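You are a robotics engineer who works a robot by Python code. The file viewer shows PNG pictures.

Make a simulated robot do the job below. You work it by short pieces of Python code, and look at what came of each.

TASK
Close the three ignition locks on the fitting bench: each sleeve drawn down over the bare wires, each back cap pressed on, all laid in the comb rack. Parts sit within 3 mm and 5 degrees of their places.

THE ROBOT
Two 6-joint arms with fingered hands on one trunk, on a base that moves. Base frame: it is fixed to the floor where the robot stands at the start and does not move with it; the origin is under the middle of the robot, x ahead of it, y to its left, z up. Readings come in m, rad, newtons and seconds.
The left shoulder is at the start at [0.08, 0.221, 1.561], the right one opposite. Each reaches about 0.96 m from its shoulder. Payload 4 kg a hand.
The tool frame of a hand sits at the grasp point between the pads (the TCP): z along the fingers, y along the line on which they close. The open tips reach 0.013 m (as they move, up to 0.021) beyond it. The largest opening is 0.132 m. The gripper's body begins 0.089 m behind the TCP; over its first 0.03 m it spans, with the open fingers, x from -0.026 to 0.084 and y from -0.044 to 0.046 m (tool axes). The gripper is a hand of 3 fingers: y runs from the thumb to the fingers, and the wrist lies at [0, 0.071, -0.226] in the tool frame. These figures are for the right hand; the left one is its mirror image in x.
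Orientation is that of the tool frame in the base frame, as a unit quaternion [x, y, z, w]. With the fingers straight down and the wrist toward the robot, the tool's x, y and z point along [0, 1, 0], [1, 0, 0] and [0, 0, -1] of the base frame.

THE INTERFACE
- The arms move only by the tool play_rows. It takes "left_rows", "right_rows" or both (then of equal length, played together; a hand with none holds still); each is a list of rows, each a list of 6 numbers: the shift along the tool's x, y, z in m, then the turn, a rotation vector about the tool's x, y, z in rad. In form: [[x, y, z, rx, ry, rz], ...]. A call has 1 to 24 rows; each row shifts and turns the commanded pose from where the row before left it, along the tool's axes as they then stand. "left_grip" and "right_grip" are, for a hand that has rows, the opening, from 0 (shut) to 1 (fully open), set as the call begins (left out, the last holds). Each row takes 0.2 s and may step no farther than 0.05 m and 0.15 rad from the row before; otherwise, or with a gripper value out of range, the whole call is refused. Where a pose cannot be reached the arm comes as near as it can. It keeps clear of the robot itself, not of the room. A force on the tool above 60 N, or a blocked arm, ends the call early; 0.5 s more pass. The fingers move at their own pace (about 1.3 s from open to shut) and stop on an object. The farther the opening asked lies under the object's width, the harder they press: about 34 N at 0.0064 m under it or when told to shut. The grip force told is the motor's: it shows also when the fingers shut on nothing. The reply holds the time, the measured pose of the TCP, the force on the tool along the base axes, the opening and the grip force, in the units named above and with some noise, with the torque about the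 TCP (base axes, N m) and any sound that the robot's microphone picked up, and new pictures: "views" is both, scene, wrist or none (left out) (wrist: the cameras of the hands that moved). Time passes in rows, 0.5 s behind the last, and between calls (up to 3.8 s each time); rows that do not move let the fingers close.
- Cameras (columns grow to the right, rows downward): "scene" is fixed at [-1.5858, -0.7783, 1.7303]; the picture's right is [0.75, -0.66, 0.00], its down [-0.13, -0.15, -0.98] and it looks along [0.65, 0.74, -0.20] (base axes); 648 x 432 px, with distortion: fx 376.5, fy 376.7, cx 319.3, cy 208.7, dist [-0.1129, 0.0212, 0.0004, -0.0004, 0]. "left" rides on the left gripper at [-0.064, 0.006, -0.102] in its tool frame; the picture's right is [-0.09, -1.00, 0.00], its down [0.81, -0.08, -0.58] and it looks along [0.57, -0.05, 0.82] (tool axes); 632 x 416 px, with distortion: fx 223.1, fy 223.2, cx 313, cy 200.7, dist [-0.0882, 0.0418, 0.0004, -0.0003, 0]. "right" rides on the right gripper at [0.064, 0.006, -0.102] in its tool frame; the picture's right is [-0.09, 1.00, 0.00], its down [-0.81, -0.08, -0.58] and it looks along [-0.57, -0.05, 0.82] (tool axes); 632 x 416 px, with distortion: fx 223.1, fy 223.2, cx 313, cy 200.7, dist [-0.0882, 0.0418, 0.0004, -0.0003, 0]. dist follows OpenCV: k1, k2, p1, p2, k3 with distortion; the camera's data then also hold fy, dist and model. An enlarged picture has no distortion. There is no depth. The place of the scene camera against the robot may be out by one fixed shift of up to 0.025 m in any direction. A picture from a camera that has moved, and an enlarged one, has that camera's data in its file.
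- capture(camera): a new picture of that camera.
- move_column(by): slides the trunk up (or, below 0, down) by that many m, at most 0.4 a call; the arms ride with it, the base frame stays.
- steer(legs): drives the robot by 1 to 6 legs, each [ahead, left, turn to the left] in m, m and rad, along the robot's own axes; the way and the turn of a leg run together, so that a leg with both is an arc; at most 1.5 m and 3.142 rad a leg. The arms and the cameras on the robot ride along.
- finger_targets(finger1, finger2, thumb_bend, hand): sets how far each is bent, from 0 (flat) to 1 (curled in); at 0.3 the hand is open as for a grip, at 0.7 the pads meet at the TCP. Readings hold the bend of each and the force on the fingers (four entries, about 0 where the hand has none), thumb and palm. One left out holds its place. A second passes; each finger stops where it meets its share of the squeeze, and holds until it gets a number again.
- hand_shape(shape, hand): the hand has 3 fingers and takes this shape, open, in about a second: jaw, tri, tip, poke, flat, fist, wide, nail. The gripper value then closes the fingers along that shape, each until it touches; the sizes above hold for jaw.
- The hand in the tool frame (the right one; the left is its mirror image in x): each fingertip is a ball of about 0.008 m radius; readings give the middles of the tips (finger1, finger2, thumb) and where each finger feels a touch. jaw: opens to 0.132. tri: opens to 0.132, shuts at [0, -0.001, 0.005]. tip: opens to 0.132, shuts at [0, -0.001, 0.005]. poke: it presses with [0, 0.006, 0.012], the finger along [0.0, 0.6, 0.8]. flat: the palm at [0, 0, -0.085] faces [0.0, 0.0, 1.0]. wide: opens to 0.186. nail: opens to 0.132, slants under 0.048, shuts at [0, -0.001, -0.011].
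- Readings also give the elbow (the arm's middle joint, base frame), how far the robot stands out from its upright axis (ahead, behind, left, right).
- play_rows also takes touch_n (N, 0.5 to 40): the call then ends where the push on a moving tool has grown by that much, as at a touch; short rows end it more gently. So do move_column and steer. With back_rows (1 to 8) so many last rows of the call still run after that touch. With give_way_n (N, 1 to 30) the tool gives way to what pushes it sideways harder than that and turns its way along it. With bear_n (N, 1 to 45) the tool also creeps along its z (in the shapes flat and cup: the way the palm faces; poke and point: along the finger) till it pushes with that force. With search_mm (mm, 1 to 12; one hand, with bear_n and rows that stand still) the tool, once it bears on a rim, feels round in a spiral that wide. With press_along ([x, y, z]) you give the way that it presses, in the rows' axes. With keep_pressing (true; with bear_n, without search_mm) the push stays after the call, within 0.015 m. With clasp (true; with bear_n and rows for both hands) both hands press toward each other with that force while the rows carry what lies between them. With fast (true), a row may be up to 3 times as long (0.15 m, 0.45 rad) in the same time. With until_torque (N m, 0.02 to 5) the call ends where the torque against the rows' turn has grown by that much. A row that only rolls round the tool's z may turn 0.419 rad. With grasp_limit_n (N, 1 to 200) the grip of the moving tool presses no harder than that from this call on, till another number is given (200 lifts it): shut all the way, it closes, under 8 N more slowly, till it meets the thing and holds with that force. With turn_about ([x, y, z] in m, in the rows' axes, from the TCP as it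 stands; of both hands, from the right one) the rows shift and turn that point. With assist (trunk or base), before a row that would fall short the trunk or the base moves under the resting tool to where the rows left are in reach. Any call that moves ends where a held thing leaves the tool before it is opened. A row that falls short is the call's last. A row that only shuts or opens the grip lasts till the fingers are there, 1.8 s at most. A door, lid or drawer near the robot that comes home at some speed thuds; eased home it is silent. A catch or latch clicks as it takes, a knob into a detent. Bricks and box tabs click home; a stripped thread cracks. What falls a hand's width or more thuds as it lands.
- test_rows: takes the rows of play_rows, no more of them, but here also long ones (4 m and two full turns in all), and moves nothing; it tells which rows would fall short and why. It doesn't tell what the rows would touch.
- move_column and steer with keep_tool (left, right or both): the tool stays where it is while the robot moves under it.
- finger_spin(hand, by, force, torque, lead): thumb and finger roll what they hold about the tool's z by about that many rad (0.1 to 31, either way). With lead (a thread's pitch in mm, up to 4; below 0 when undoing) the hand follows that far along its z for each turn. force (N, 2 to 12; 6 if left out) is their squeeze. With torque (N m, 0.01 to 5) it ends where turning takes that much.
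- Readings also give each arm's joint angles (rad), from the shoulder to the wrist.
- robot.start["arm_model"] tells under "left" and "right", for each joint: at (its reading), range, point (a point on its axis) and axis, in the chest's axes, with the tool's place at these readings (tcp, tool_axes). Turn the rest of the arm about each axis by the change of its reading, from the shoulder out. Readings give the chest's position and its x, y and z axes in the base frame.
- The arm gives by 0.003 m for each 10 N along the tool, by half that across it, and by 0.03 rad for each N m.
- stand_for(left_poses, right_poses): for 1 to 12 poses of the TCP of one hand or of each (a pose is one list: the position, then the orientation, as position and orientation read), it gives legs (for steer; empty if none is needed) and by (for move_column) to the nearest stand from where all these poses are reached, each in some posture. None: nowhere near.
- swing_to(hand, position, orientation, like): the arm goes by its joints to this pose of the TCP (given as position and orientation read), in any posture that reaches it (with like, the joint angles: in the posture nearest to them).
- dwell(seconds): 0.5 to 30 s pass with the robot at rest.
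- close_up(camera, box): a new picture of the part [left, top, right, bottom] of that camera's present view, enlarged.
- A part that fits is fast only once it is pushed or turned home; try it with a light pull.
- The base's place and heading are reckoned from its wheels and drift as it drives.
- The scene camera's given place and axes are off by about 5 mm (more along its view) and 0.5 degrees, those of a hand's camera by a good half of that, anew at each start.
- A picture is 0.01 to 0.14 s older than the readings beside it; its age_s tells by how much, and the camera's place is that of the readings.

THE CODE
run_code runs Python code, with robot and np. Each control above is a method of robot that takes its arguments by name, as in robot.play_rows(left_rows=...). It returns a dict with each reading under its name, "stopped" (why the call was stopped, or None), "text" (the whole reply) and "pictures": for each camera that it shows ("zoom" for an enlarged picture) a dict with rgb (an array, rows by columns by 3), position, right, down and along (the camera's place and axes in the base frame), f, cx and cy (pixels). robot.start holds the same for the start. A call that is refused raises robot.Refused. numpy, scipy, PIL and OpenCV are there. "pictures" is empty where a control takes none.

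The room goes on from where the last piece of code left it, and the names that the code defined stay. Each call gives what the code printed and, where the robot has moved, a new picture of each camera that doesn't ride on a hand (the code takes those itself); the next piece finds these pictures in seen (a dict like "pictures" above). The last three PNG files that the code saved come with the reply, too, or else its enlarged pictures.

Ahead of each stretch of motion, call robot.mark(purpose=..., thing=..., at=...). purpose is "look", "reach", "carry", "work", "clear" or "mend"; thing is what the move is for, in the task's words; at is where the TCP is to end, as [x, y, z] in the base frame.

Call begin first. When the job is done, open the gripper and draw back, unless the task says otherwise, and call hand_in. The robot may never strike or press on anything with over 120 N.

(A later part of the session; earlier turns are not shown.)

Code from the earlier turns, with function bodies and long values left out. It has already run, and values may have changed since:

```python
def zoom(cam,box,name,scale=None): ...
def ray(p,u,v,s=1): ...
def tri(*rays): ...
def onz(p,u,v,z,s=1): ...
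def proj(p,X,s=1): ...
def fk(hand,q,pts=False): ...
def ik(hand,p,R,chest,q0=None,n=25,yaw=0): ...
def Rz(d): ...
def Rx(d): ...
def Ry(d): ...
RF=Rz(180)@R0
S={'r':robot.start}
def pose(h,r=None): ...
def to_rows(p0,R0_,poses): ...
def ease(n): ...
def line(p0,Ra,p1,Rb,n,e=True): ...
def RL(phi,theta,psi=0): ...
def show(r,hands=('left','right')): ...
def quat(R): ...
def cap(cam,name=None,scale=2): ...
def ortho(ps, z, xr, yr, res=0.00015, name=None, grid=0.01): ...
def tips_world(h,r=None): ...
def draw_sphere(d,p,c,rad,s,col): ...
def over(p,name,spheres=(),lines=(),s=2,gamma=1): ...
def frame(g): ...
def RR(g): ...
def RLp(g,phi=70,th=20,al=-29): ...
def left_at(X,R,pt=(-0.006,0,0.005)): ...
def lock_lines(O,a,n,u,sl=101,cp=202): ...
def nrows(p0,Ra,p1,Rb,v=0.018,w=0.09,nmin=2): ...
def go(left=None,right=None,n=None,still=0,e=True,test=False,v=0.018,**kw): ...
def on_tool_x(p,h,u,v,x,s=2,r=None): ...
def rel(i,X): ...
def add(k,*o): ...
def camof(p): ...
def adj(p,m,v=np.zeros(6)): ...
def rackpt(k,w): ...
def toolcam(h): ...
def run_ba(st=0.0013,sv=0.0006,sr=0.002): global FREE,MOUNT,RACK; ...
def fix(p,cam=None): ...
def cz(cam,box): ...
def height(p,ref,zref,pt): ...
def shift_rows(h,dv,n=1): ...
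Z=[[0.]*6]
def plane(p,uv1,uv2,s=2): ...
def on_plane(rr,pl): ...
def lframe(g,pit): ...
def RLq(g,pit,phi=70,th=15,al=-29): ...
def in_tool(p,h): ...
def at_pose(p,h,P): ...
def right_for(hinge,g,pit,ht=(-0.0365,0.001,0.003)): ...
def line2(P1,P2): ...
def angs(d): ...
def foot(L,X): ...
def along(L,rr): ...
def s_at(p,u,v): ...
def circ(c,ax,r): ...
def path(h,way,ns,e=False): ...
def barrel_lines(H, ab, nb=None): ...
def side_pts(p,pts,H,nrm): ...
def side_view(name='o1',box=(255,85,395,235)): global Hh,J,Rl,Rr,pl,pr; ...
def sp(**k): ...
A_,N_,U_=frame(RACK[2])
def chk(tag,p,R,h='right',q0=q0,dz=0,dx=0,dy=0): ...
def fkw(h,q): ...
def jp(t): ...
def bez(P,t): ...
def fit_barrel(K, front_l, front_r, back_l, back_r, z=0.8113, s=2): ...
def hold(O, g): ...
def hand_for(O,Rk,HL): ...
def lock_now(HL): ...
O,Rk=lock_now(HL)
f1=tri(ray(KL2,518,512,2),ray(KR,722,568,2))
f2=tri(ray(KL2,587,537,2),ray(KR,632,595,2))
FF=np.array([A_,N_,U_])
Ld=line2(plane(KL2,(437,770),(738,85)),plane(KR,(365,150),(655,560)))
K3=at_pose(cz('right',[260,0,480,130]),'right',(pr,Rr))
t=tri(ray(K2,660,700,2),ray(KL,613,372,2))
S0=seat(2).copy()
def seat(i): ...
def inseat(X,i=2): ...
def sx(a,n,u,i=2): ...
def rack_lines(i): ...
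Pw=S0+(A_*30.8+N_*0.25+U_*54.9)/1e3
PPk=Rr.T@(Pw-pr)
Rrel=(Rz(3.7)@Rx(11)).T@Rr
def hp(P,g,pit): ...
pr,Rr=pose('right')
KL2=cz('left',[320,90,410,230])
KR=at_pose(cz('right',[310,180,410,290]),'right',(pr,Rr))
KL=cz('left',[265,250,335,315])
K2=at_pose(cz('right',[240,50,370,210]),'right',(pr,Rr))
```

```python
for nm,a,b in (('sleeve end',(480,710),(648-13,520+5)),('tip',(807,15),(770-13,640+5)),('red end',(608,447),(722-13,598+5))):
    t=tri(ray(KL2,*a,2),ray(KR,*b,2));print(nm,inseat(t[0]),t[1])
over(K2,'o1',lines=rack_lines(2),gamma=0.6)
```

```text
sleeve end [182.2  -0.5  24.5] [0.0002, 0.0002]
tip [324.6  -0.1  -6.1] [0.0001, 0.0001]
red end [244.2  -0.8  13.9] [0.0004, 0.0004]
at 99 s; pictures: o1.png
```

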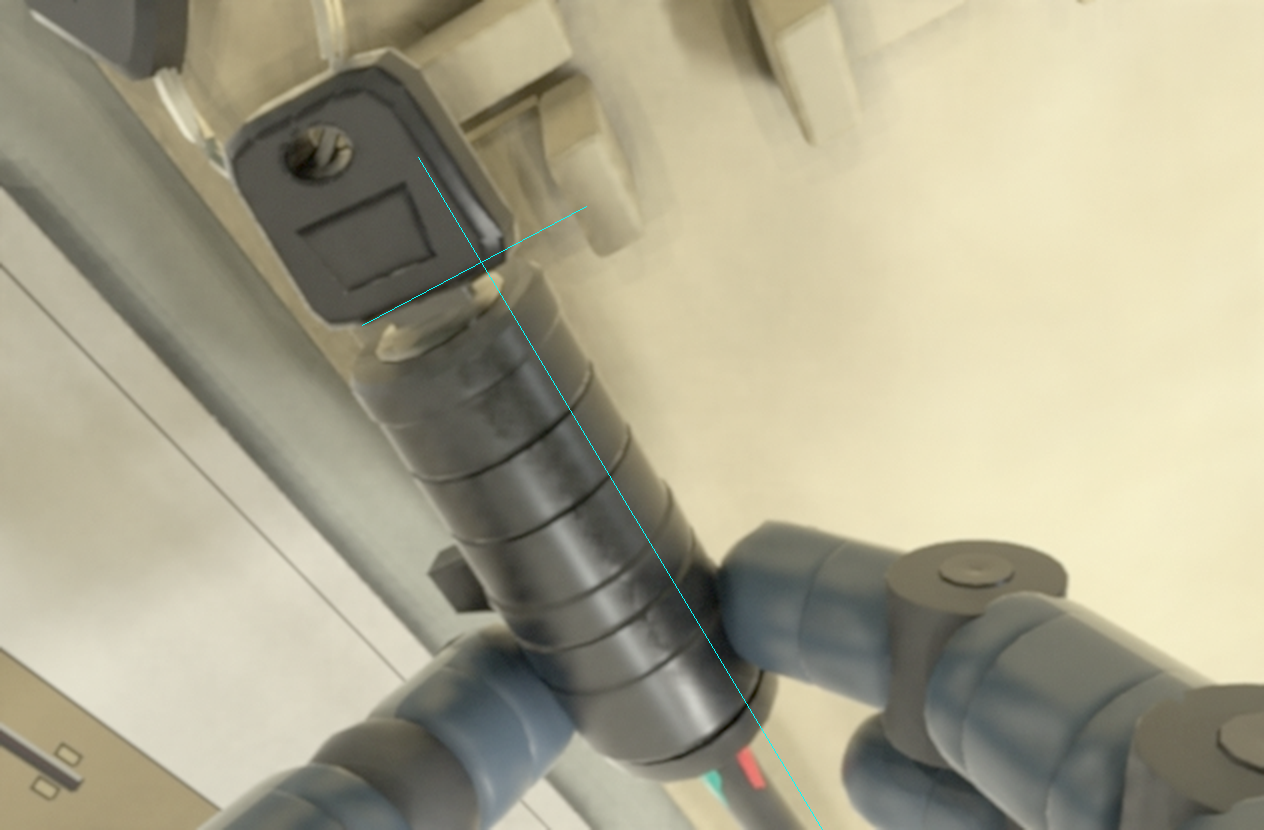

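```python
t=tri(ray(K2,447-13,322+8,2),ray(KL,562,522,2));print('front',inseat(t[0]),t[1])
P0=pr+Rr@PPk
tgt=hp(P0+(A_*1.5-U_*33)/1e3,3.3,11)
robot.mark(purpose="carry",thing="far lock",at=[float(x) for x in tgt[0]-U_*0.005])
r=go(right=tgt,n=8,touch_n=3)
pr,Rr=pose('right');print(inseat(pr+Rr@PPk))
KL2=cz('left',[320,90,410,230]);over(KL2,'o2',lines=rack_lines(2))
KL=cz('left',[265,230,335,300]);over(KL,'o1',gamma=0.6,lines=rack_lines(2))
K2=at_pose(cz('right',[240,50,370,210]),'right',(pr,Rr));over(K2,'o3',lines=rack_lines(2),gamma=0.6)
```

```text
front [ 2.2 -0.9 32.5] [0.0001, 0.0001]
t 101.5 stopped: None
  left [0.9198 0.2796 0.9616] F [0.2, 0.7, 0.2] T [0.02, -0.03, 0.01] gap 0.0525 grip 0.0 q [-0.007, 0.581, 0.0, 1.674, -0.227, -1.585, -2.864]
  right [1.0052 0.0657 0.828 ] F [-0.4, -0.4, 0.0] T [-0.02, 0.01, 0.0] gap 0.0197 grip 6.4 q [-0.351, 0.852, 0.0, 0.771, -0.274, -1.009, -2.375]
  | right_touch: [[0.0104, 0.0087, 0.0069], -, [0.0022, -0.0143, 0.0067]] | right joints allow a turn about the tool's z of: [0.524, -0.349]
[43.5 -1.5  6.3]
at 101 s; pictures: scene, o2.png, o1.png, o3.png
```

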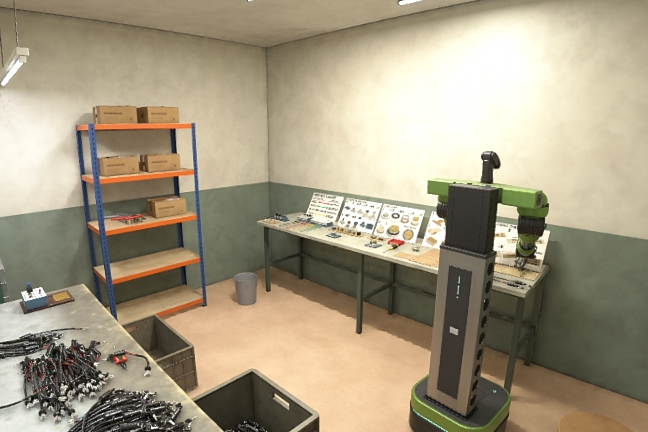

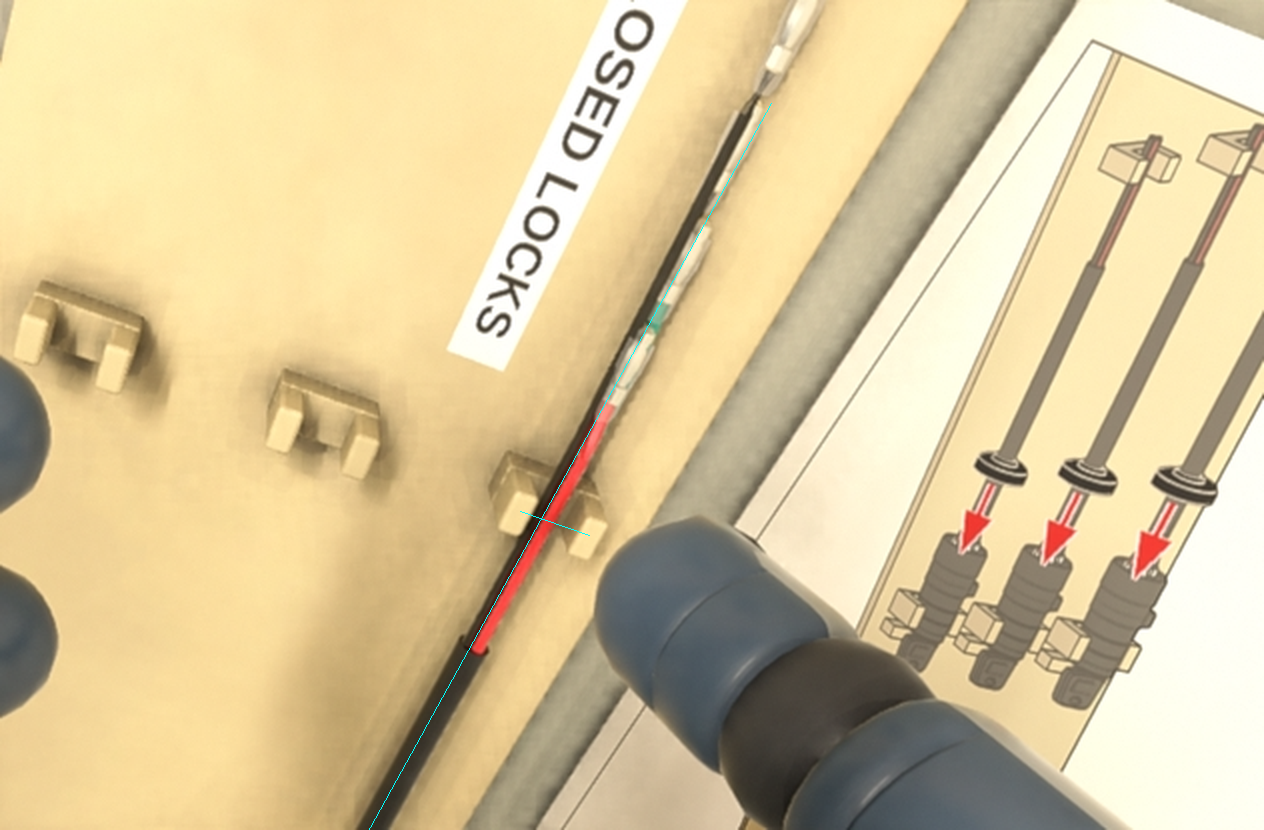

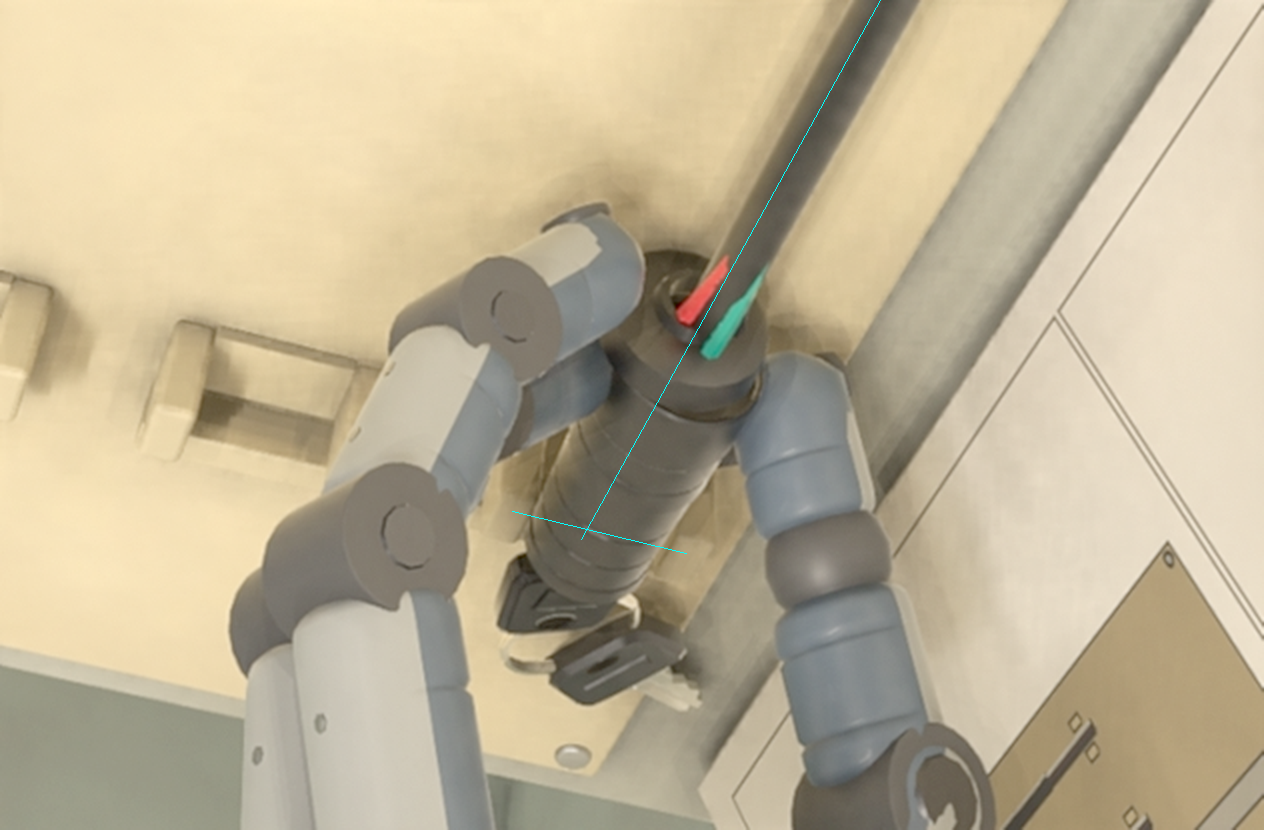

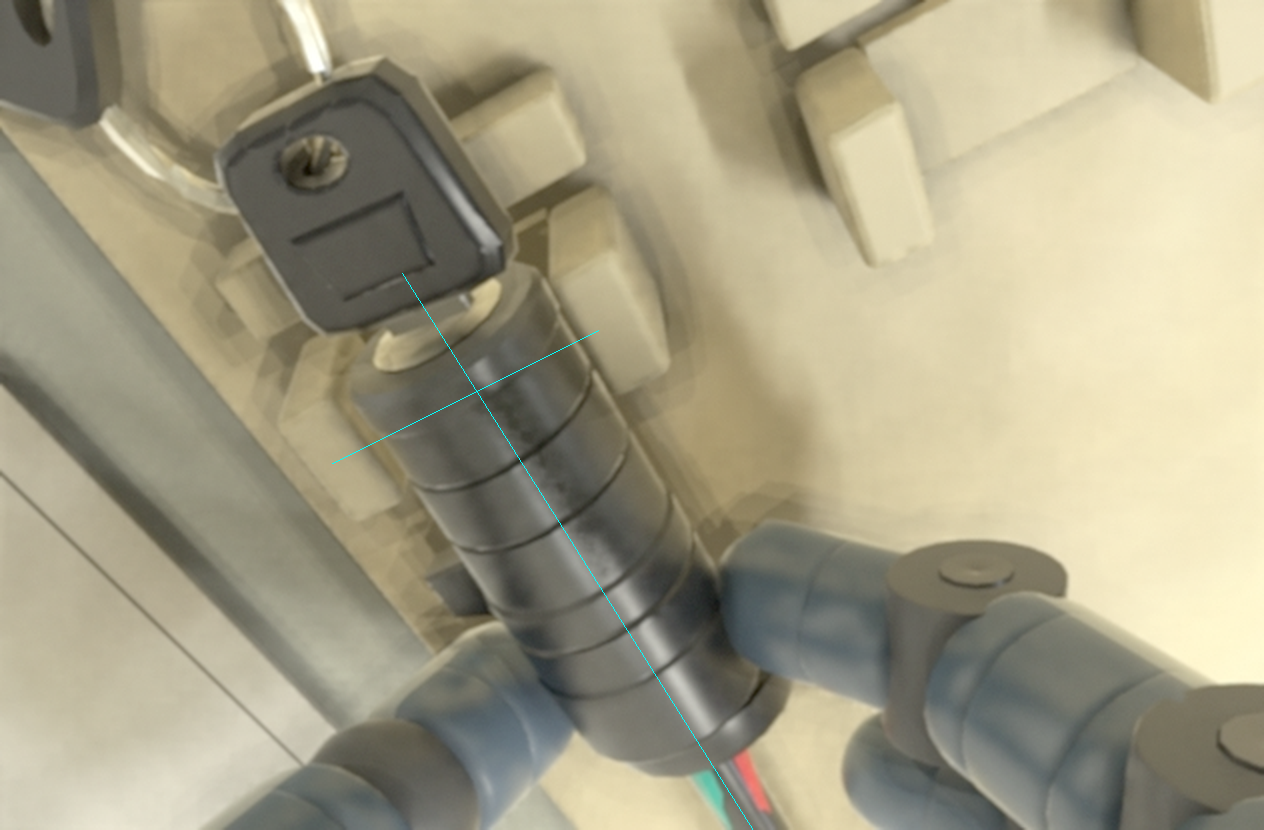

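```python
P0=pr+Rr@PPk
tgt=hp(P0+(-A_*2.0-U_*7.5)/1e3,3.3,10)
r=go(right=tgt,n=5,touch_n=3,e=False)
pr,Rr=pose('right');print(inseat(pr+Rr@PPk))
KL=cz('left',[265,230,335,300]);over(KL,'o1',gamma=0.6,lines=rack_lines(2))
K2=at_pose(cz('right',[240,50,370,210]),'right',(pr,Rr));over(K2,'o3',lines=rack_lines(2),gamma=0.6)
```

```text
t 102.8 stopped: stopped in row 4 (right hand): the force on the tool changed by as much as was asked; the commanded pose now lies on the row's line, as far along as the tool got
  left [0.9202 0.2797 0.9594] F [-0.6, 0.8, -0.4] T [-0.02, 0.02, -0.01] gap 0.0525 grip 0.1 q [-0.007, 0.581, 0.0, 1.674, -0.227, -1.585, -2.864]
  right [1.0053 0.0662 0.8245] F [-0.1, 0.2, 1.3] T [-0.06, -0.03, 0.0] gap 0.0197 grip 6.6 q [-0.353, 0.857, 0.0, 0.757, -0.29, -1.004, -2.37]
  | right_touch: [[0.0101, 0.0077, 0.0063], -, [0.0016, -0.0129, 0.0074]] | right joints allow a turn about the tool's z of: [0.349, -0.349] | stopped in row 4 (right hand): the force on the tool changed by as much as was asked; the commanded pose now lies on the row's line, as far along as the tool got
[43.9 -1.3  2.8]
at 103 s; pictures: scene, o1.png, o3.png
```

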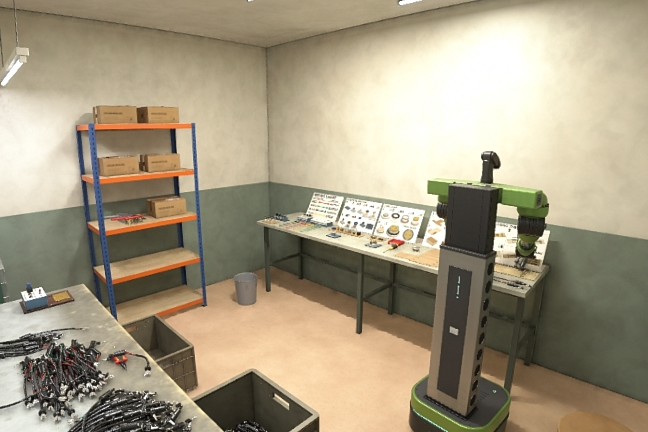

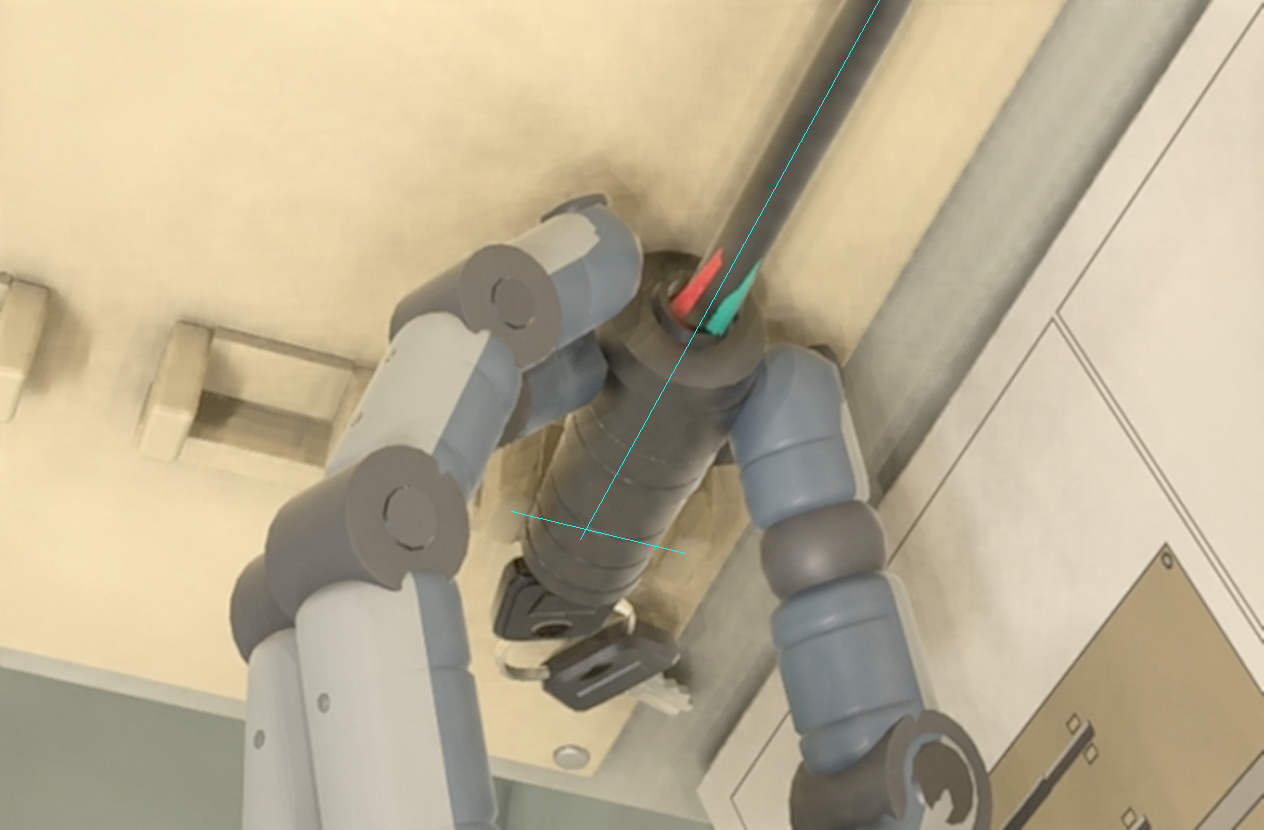

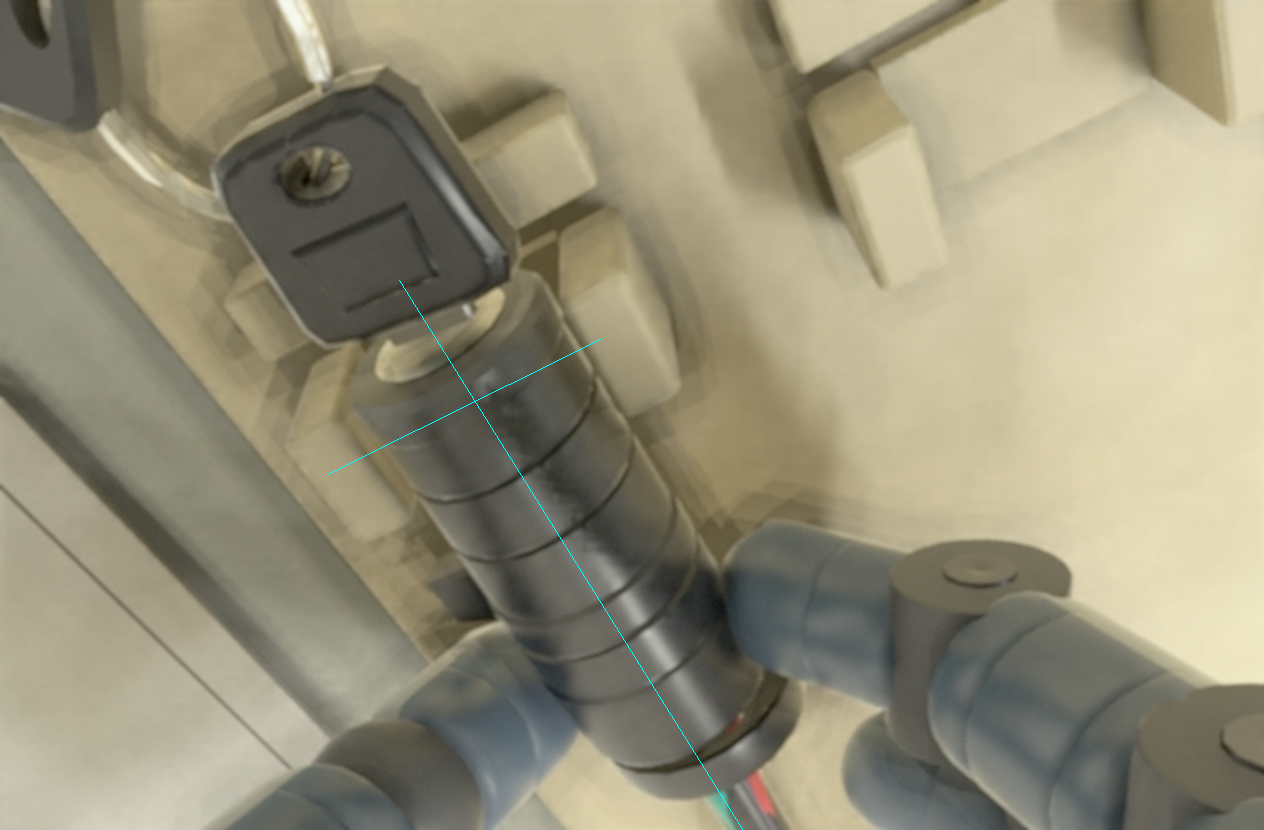

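```python
def blines(O,ab):
    return [circ(O,ab,0.0096),circ(O+ab*0.037,ab,0.0113),circ(O+ab*0.0475,ab,0.0113),[O-ab*0.019,O+ab*0.06]]
def seat_lines(i):
    L=[]
    for sg in (-1,1):
        L.append([sx(a,sg*n,6,i) for a,n in ((4.3,10.9),(15.7,10.9),(15.7,16.9),(4.3,16.9),(4.3,10.9))])
    L.append([sx(a,n,-3,i) for a,n in ((0,-17),(0,17),(-7,17),(-7,-17),(0,-17))])
    return L
def shifted(p,dv):
    q=dict(p);q['position']=p['position']+np.array(dv);return q
K2s=shifted(K2,N_*0.0012)
Ob=sx(1.5,-0.3,4.5);ab=Rz(4.4)@Rx(-3.5)@np.array([0,1.,0])
over(K2s,'o3',lines=seat_lines(2)+seat_lines(1)+blines(Ob,ab),gamma=0.6)
KL=cz('left',[275,240,325,290]);over(KL,'o1',gamma=0.6,lines=seat_lines(2)+seat_lines(1)+blines(Ob,ab))
```

```text
at 103 s; pictures: o3.png, o1.png
```

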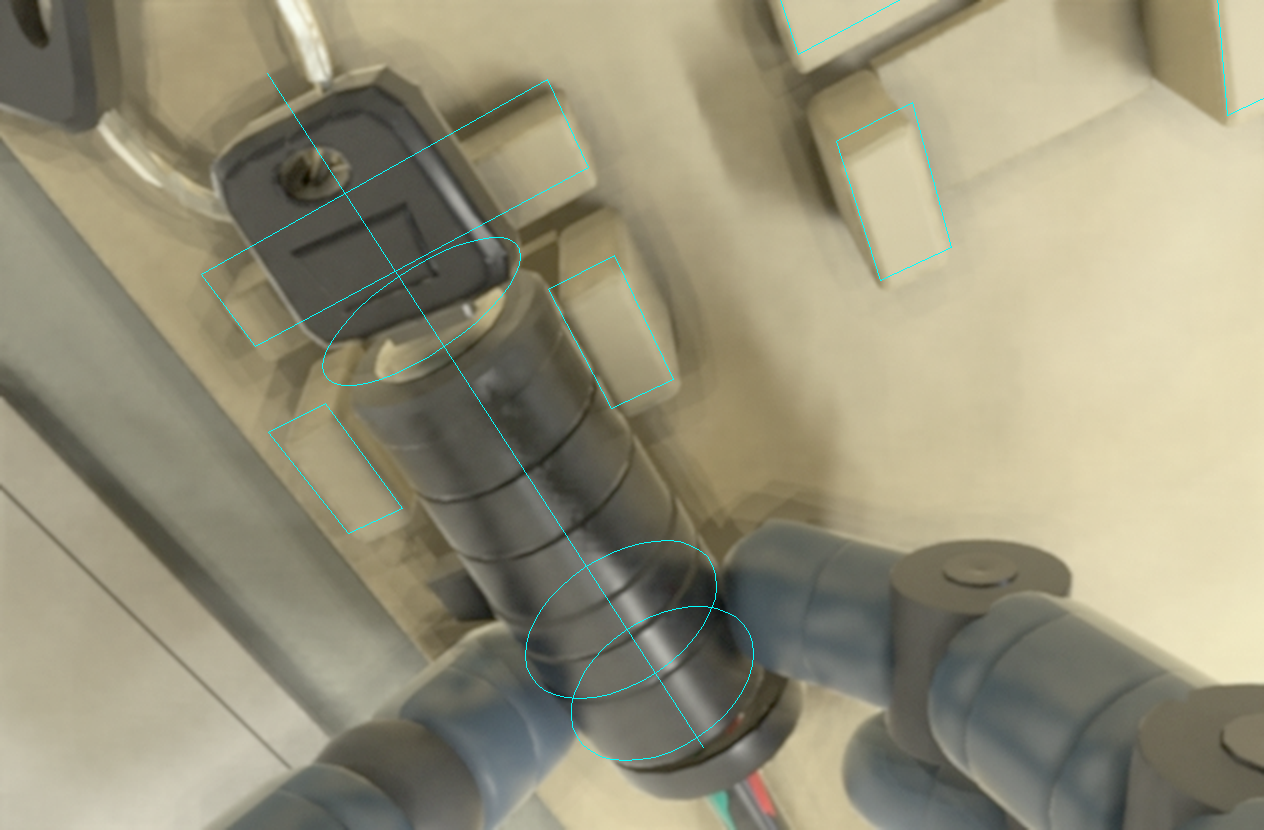

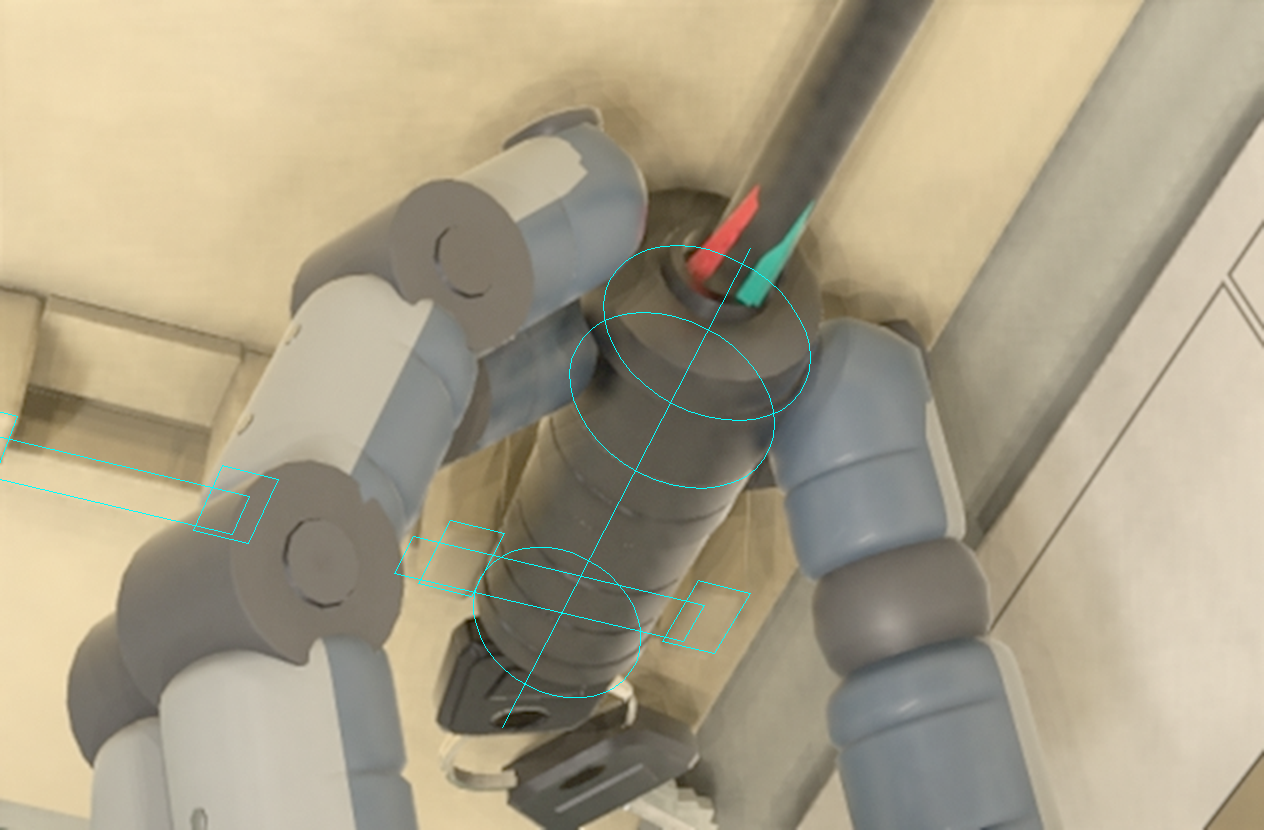

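```python
robot.mark(purpose="clear",thing="far lock",at=[float(x) for x in pr])
r=robot.play_rows(right_rows=Z*2,right_grip=0.27);show(r,['right'])
pr,Rr=pose('right')
K2=at_pose(cz('right',[240,70,370,230]),'right',(pr,Rr))
Ob=sx(3,0,0.8);ab=A_
over(K2,'o3',lines=seat_lines(2)+blines(Ob,ab),gamma=0.6)
KL=cz('left',[275,240,325,290]);over(KL,'o1',gamma=0.6)
print([inseat(t) for t in tips_world('right')])
```

```text
t 104.7 stopped: None
  right [1.0064 0.065  0.8254] F [-0.3, -0.3, -0.3] T [0.01, 0.0, -0.03] gap 0.0348 grip 0.0 q [-0.353, 0.855, 0.0, 0.759, -0.288, -1.007, -2.372]
  | left_mean force: [0.0, 0.05, 0.04] | right_mean force: [-0.03, 0.14, 0.66] | right joints allow a turn about the tool's z of: [0.524, -0.349]
[array([ 46.2, -29.7,   2.3]), array([ 68.5, -21.5,   6.4]), array([39.9, 24.2,  2.8])]
at 105 s; pictures: scene, o3.png, o1.png
```

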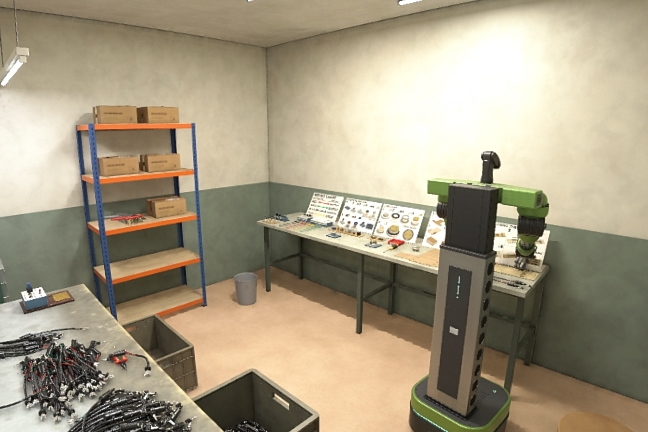

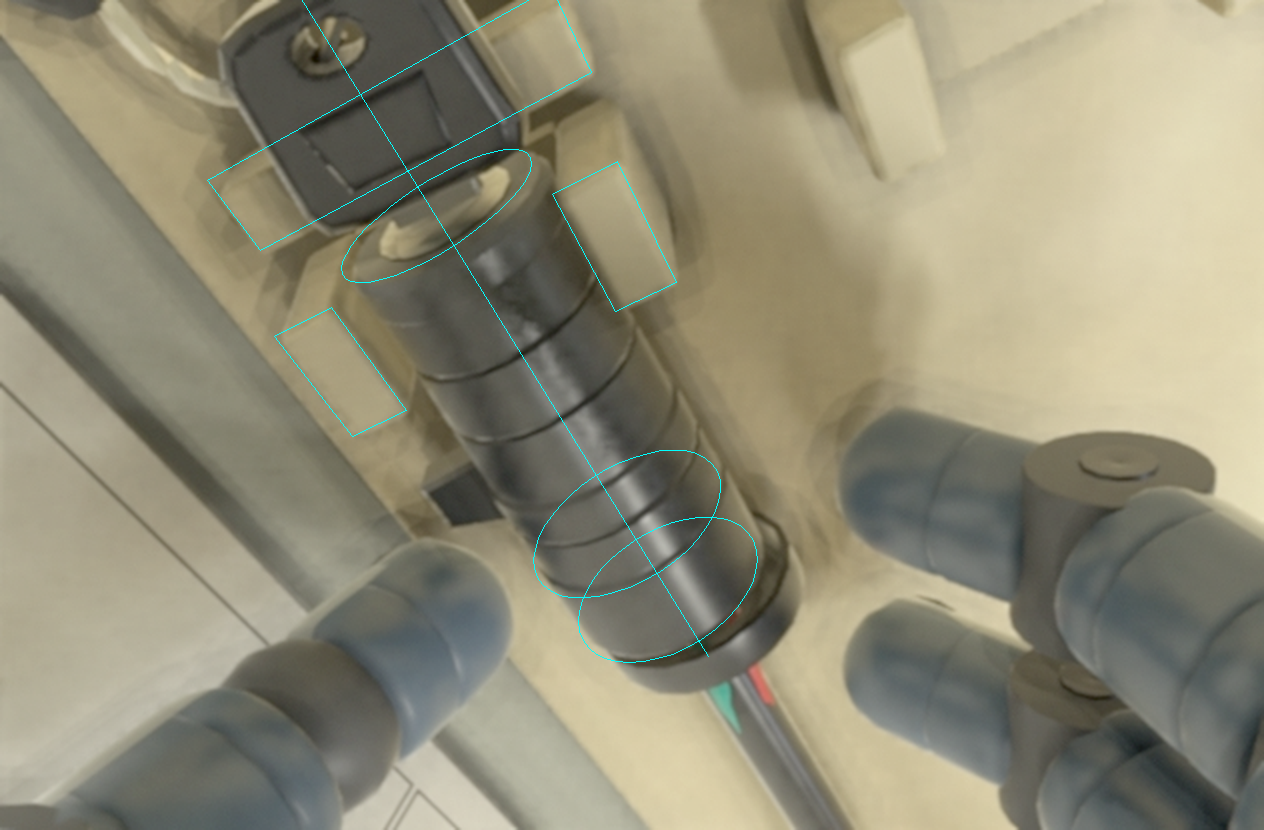

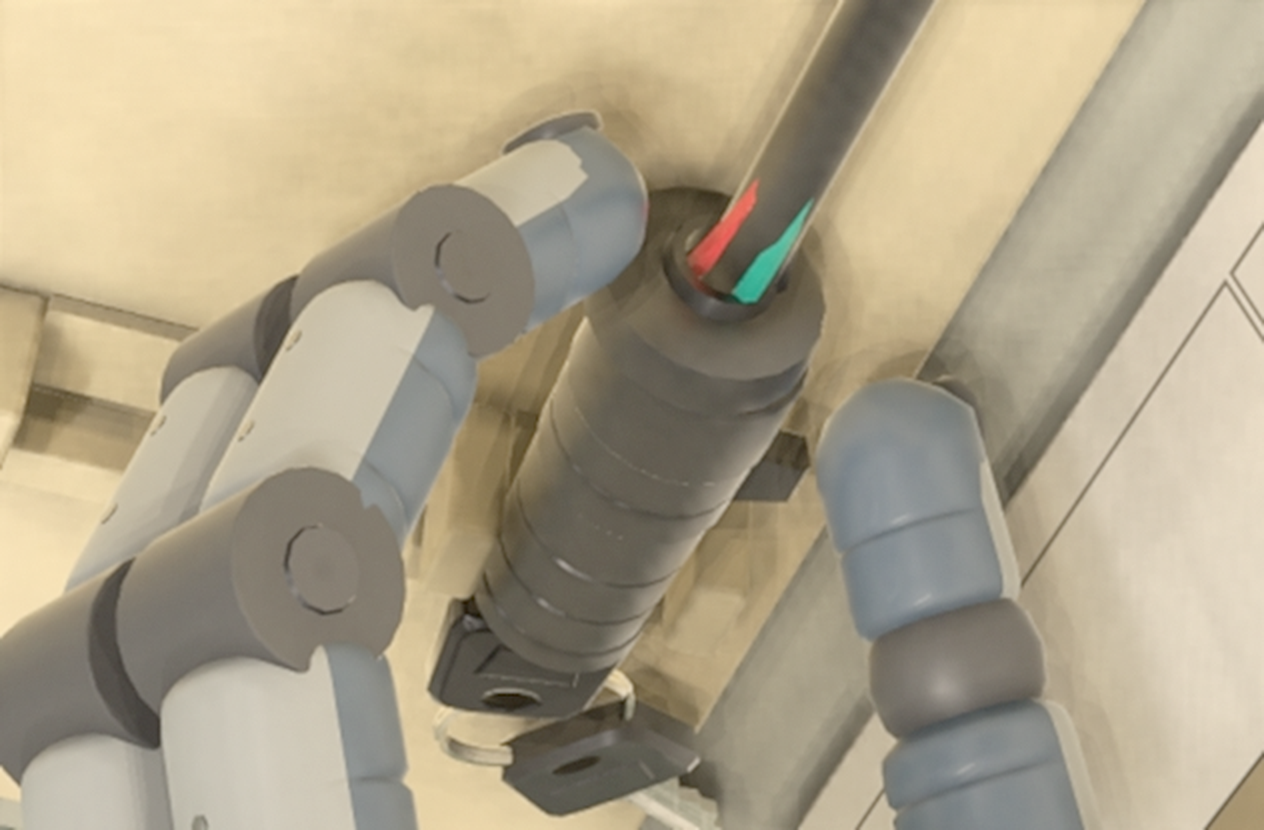

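```python
K2=at_pose(cz('right',[280,130,380,230]),'right',(pr,Rr))
Ob=sx(3.3,-0.8,1.0);ab=(sx(51,-0.3,1.0)-Ob);ab/=np.linalg.norm(ab)
tp=tips_world('right')
over(K2,'o3',lines=[circ(Ob+ab*0.037,ab,0.0113),circ(Ob+ab*0.0478,ab,0.0113),circ(sx(51,-2.6,1.5),ab,0.01225),circ(sx(56,-2.6,1.5),ab,0.01225)],spheres=[(t,0.0073) for t in tp],gamma=0.6)
print(S['r']['right_fingertips'])
```

```text
[[0.0123, 0.026, 0.0059], [-0.0118, 0.026, 0.0061], [-0.0004, -0.0268, 0.0048]]
at 105 s; pictures: o3.png
```

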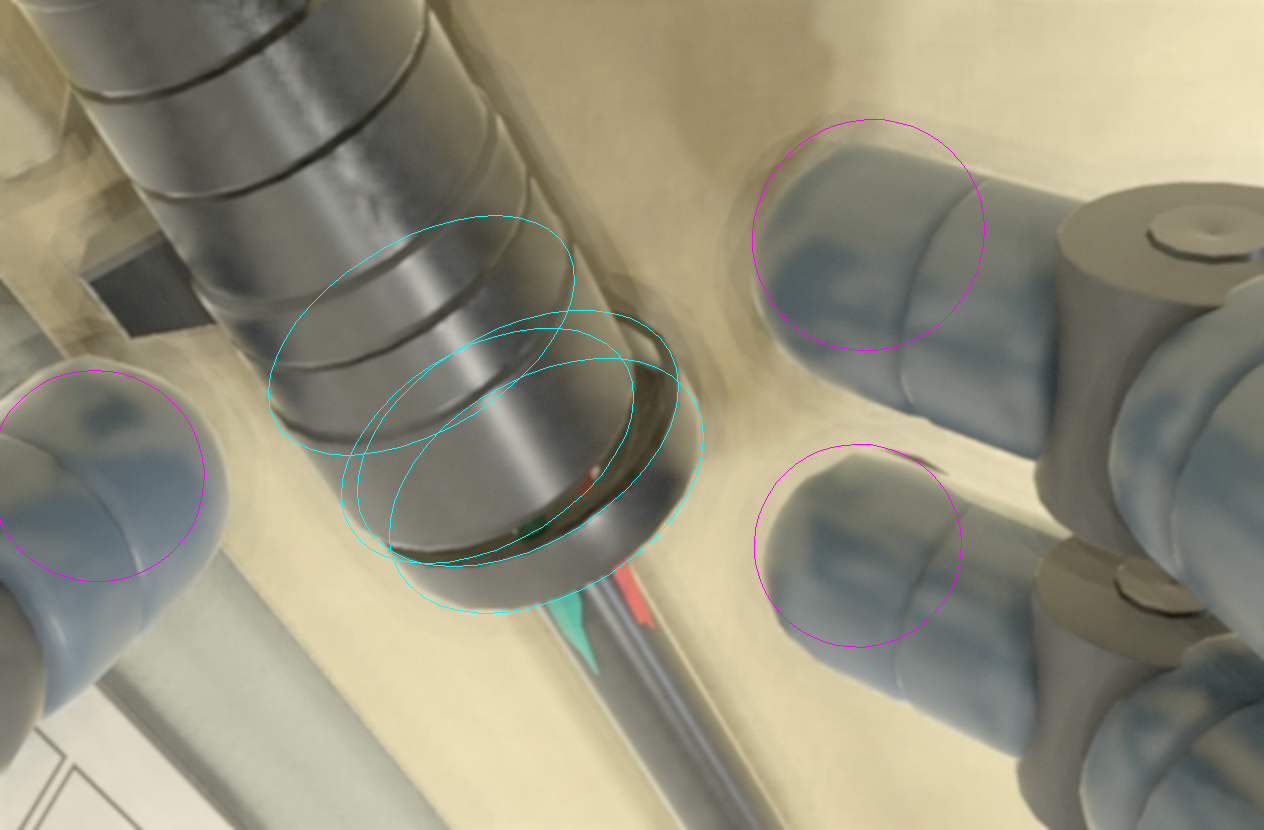

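```python
Rn=Rz(4.4)@Rx(5)@Rz(-8.4)@RF;f1=np.array([0.0122,0.0231,0.0057])
pn=sx(52,-19.8,2.0)-Rn@f1
robot.mark(purpose="work",thing="back cap of the far lock (centre it)",at=[float(x) for x in pn])
r=go(right=(pn,Rn),n=5,still=1,right_grip=0.225)
pr,Rr=pose('right');print([inseat(t) for t in tips_world('right')])
K2=at_pose(cz('right',[260,110,380,230]),'right',(pr,Rr))
over(K2,'o3',lines=[circ(Ob+ab*0.0478,ab,0.0113),circ(sx(51,-0.3,1.5),ab,0.01225),circ(sx(56,-0.3,1.5),ab,0.01225)],gamma=0.6)
KL=cz('left',[275,240,325,290]);over(KL,'o1',gamma=0.6)
```

```text
t 106.5 stopped: None
  left [0.92   0.2798 0.9595] F [-0.4, -0.6, 0.3] T [-0.04, 0.02, 0.02] gap 0.0525 grip 0.1 q [-0.007, 0.581, 0.0, 1.674, -0.227, -1.585, -2.864]
  right [1.0118 0.0785 0.8245] F [-0.1, -0.5, -0.7] T [-0.01, 0.01, -0.01] gap 0.0301 grip 0.0 q [-0.38, 0.923, 0.0, 0.625, -0.284, -0.906, -2.555]
  | right joints allow a turn about the tool's z of: [0.349, -0.175]
[array([ 52.5, -19.3,   1.4]), array([ 76.6, -15.5,   4.7]), array([57.9, 29.2,  3.8])]
at 106 s; pictures: scene, o3.png, o1.png
```

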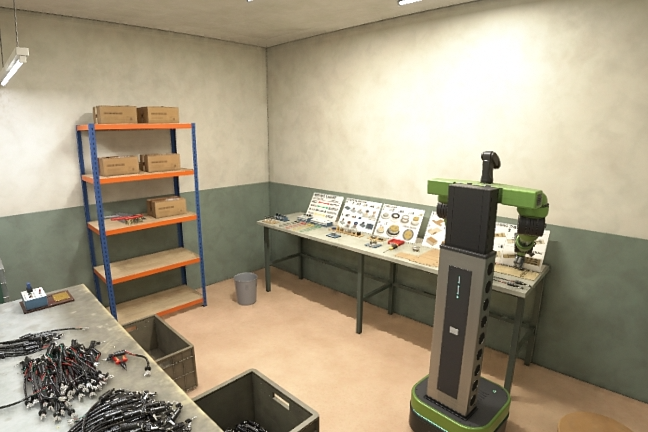

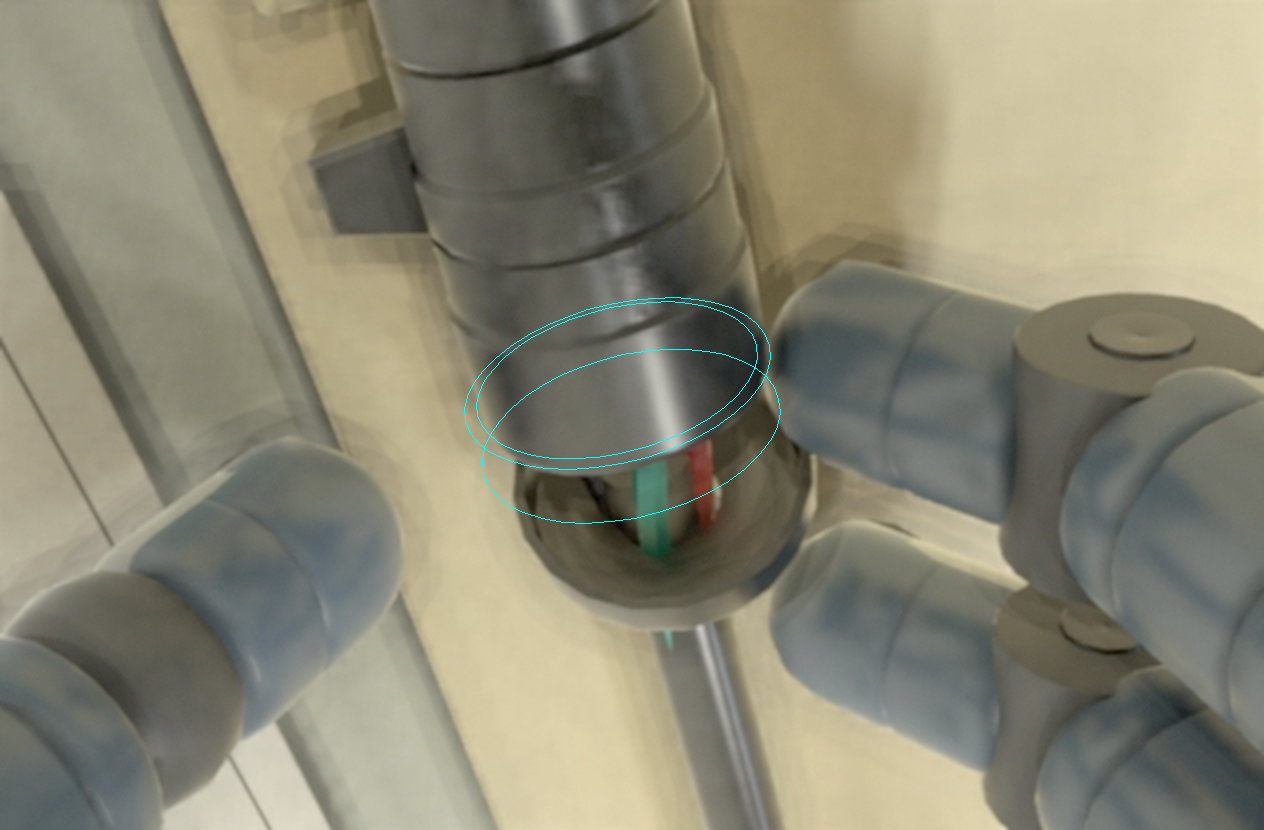

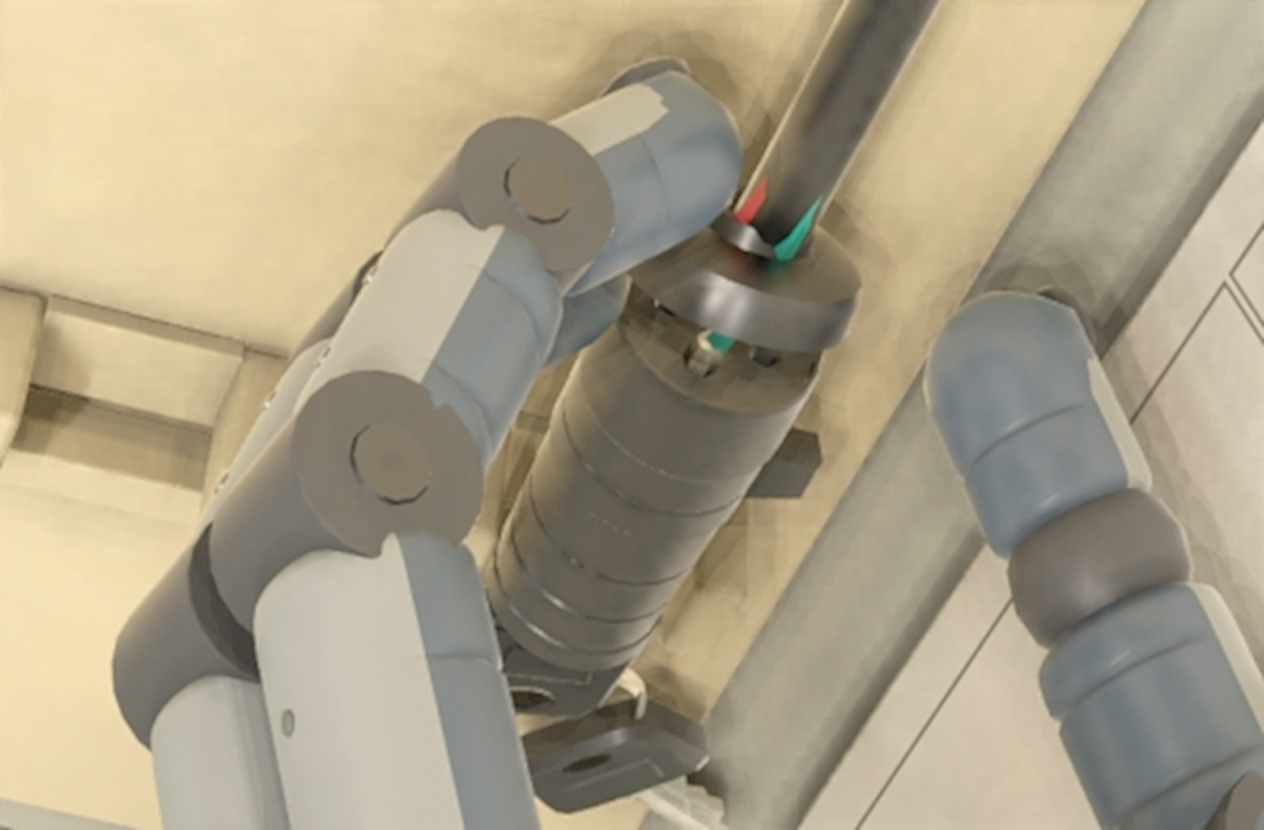

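```python
pR=in_tool(fix(cap('right'),'right'),'right');over(pR,'r')
Kt=in_tool(K2,'right')
for x in (0.0195,0.021):
    print(x,'DIP',on_plane(ray(Kt,1140,330,2),(np.array([x,0,0]),np.array([1.,0,0]))), 'edge',on_plane(ray(Kt,1015,345,2),(np.array([x,0,0]),np.array([1.,0,0]))))
print(S['r']['right_fingertips'])
```

```text
0.0195 DIP [ 0.0195  0.0386 -0.0117] edge [ 0.0195  0.0303 -0.0124]
0.021 DIP [ 0.021   0.0374 -0.0149] edge [ 0.021   0.0295 -0.0156]
[[0.0123, 0.023, 0.0058], [-0.0123, 0.0228, 0.0046], [-0.0003, -0.0241, 0.004]]
at 106 s; pictures: r.png
```

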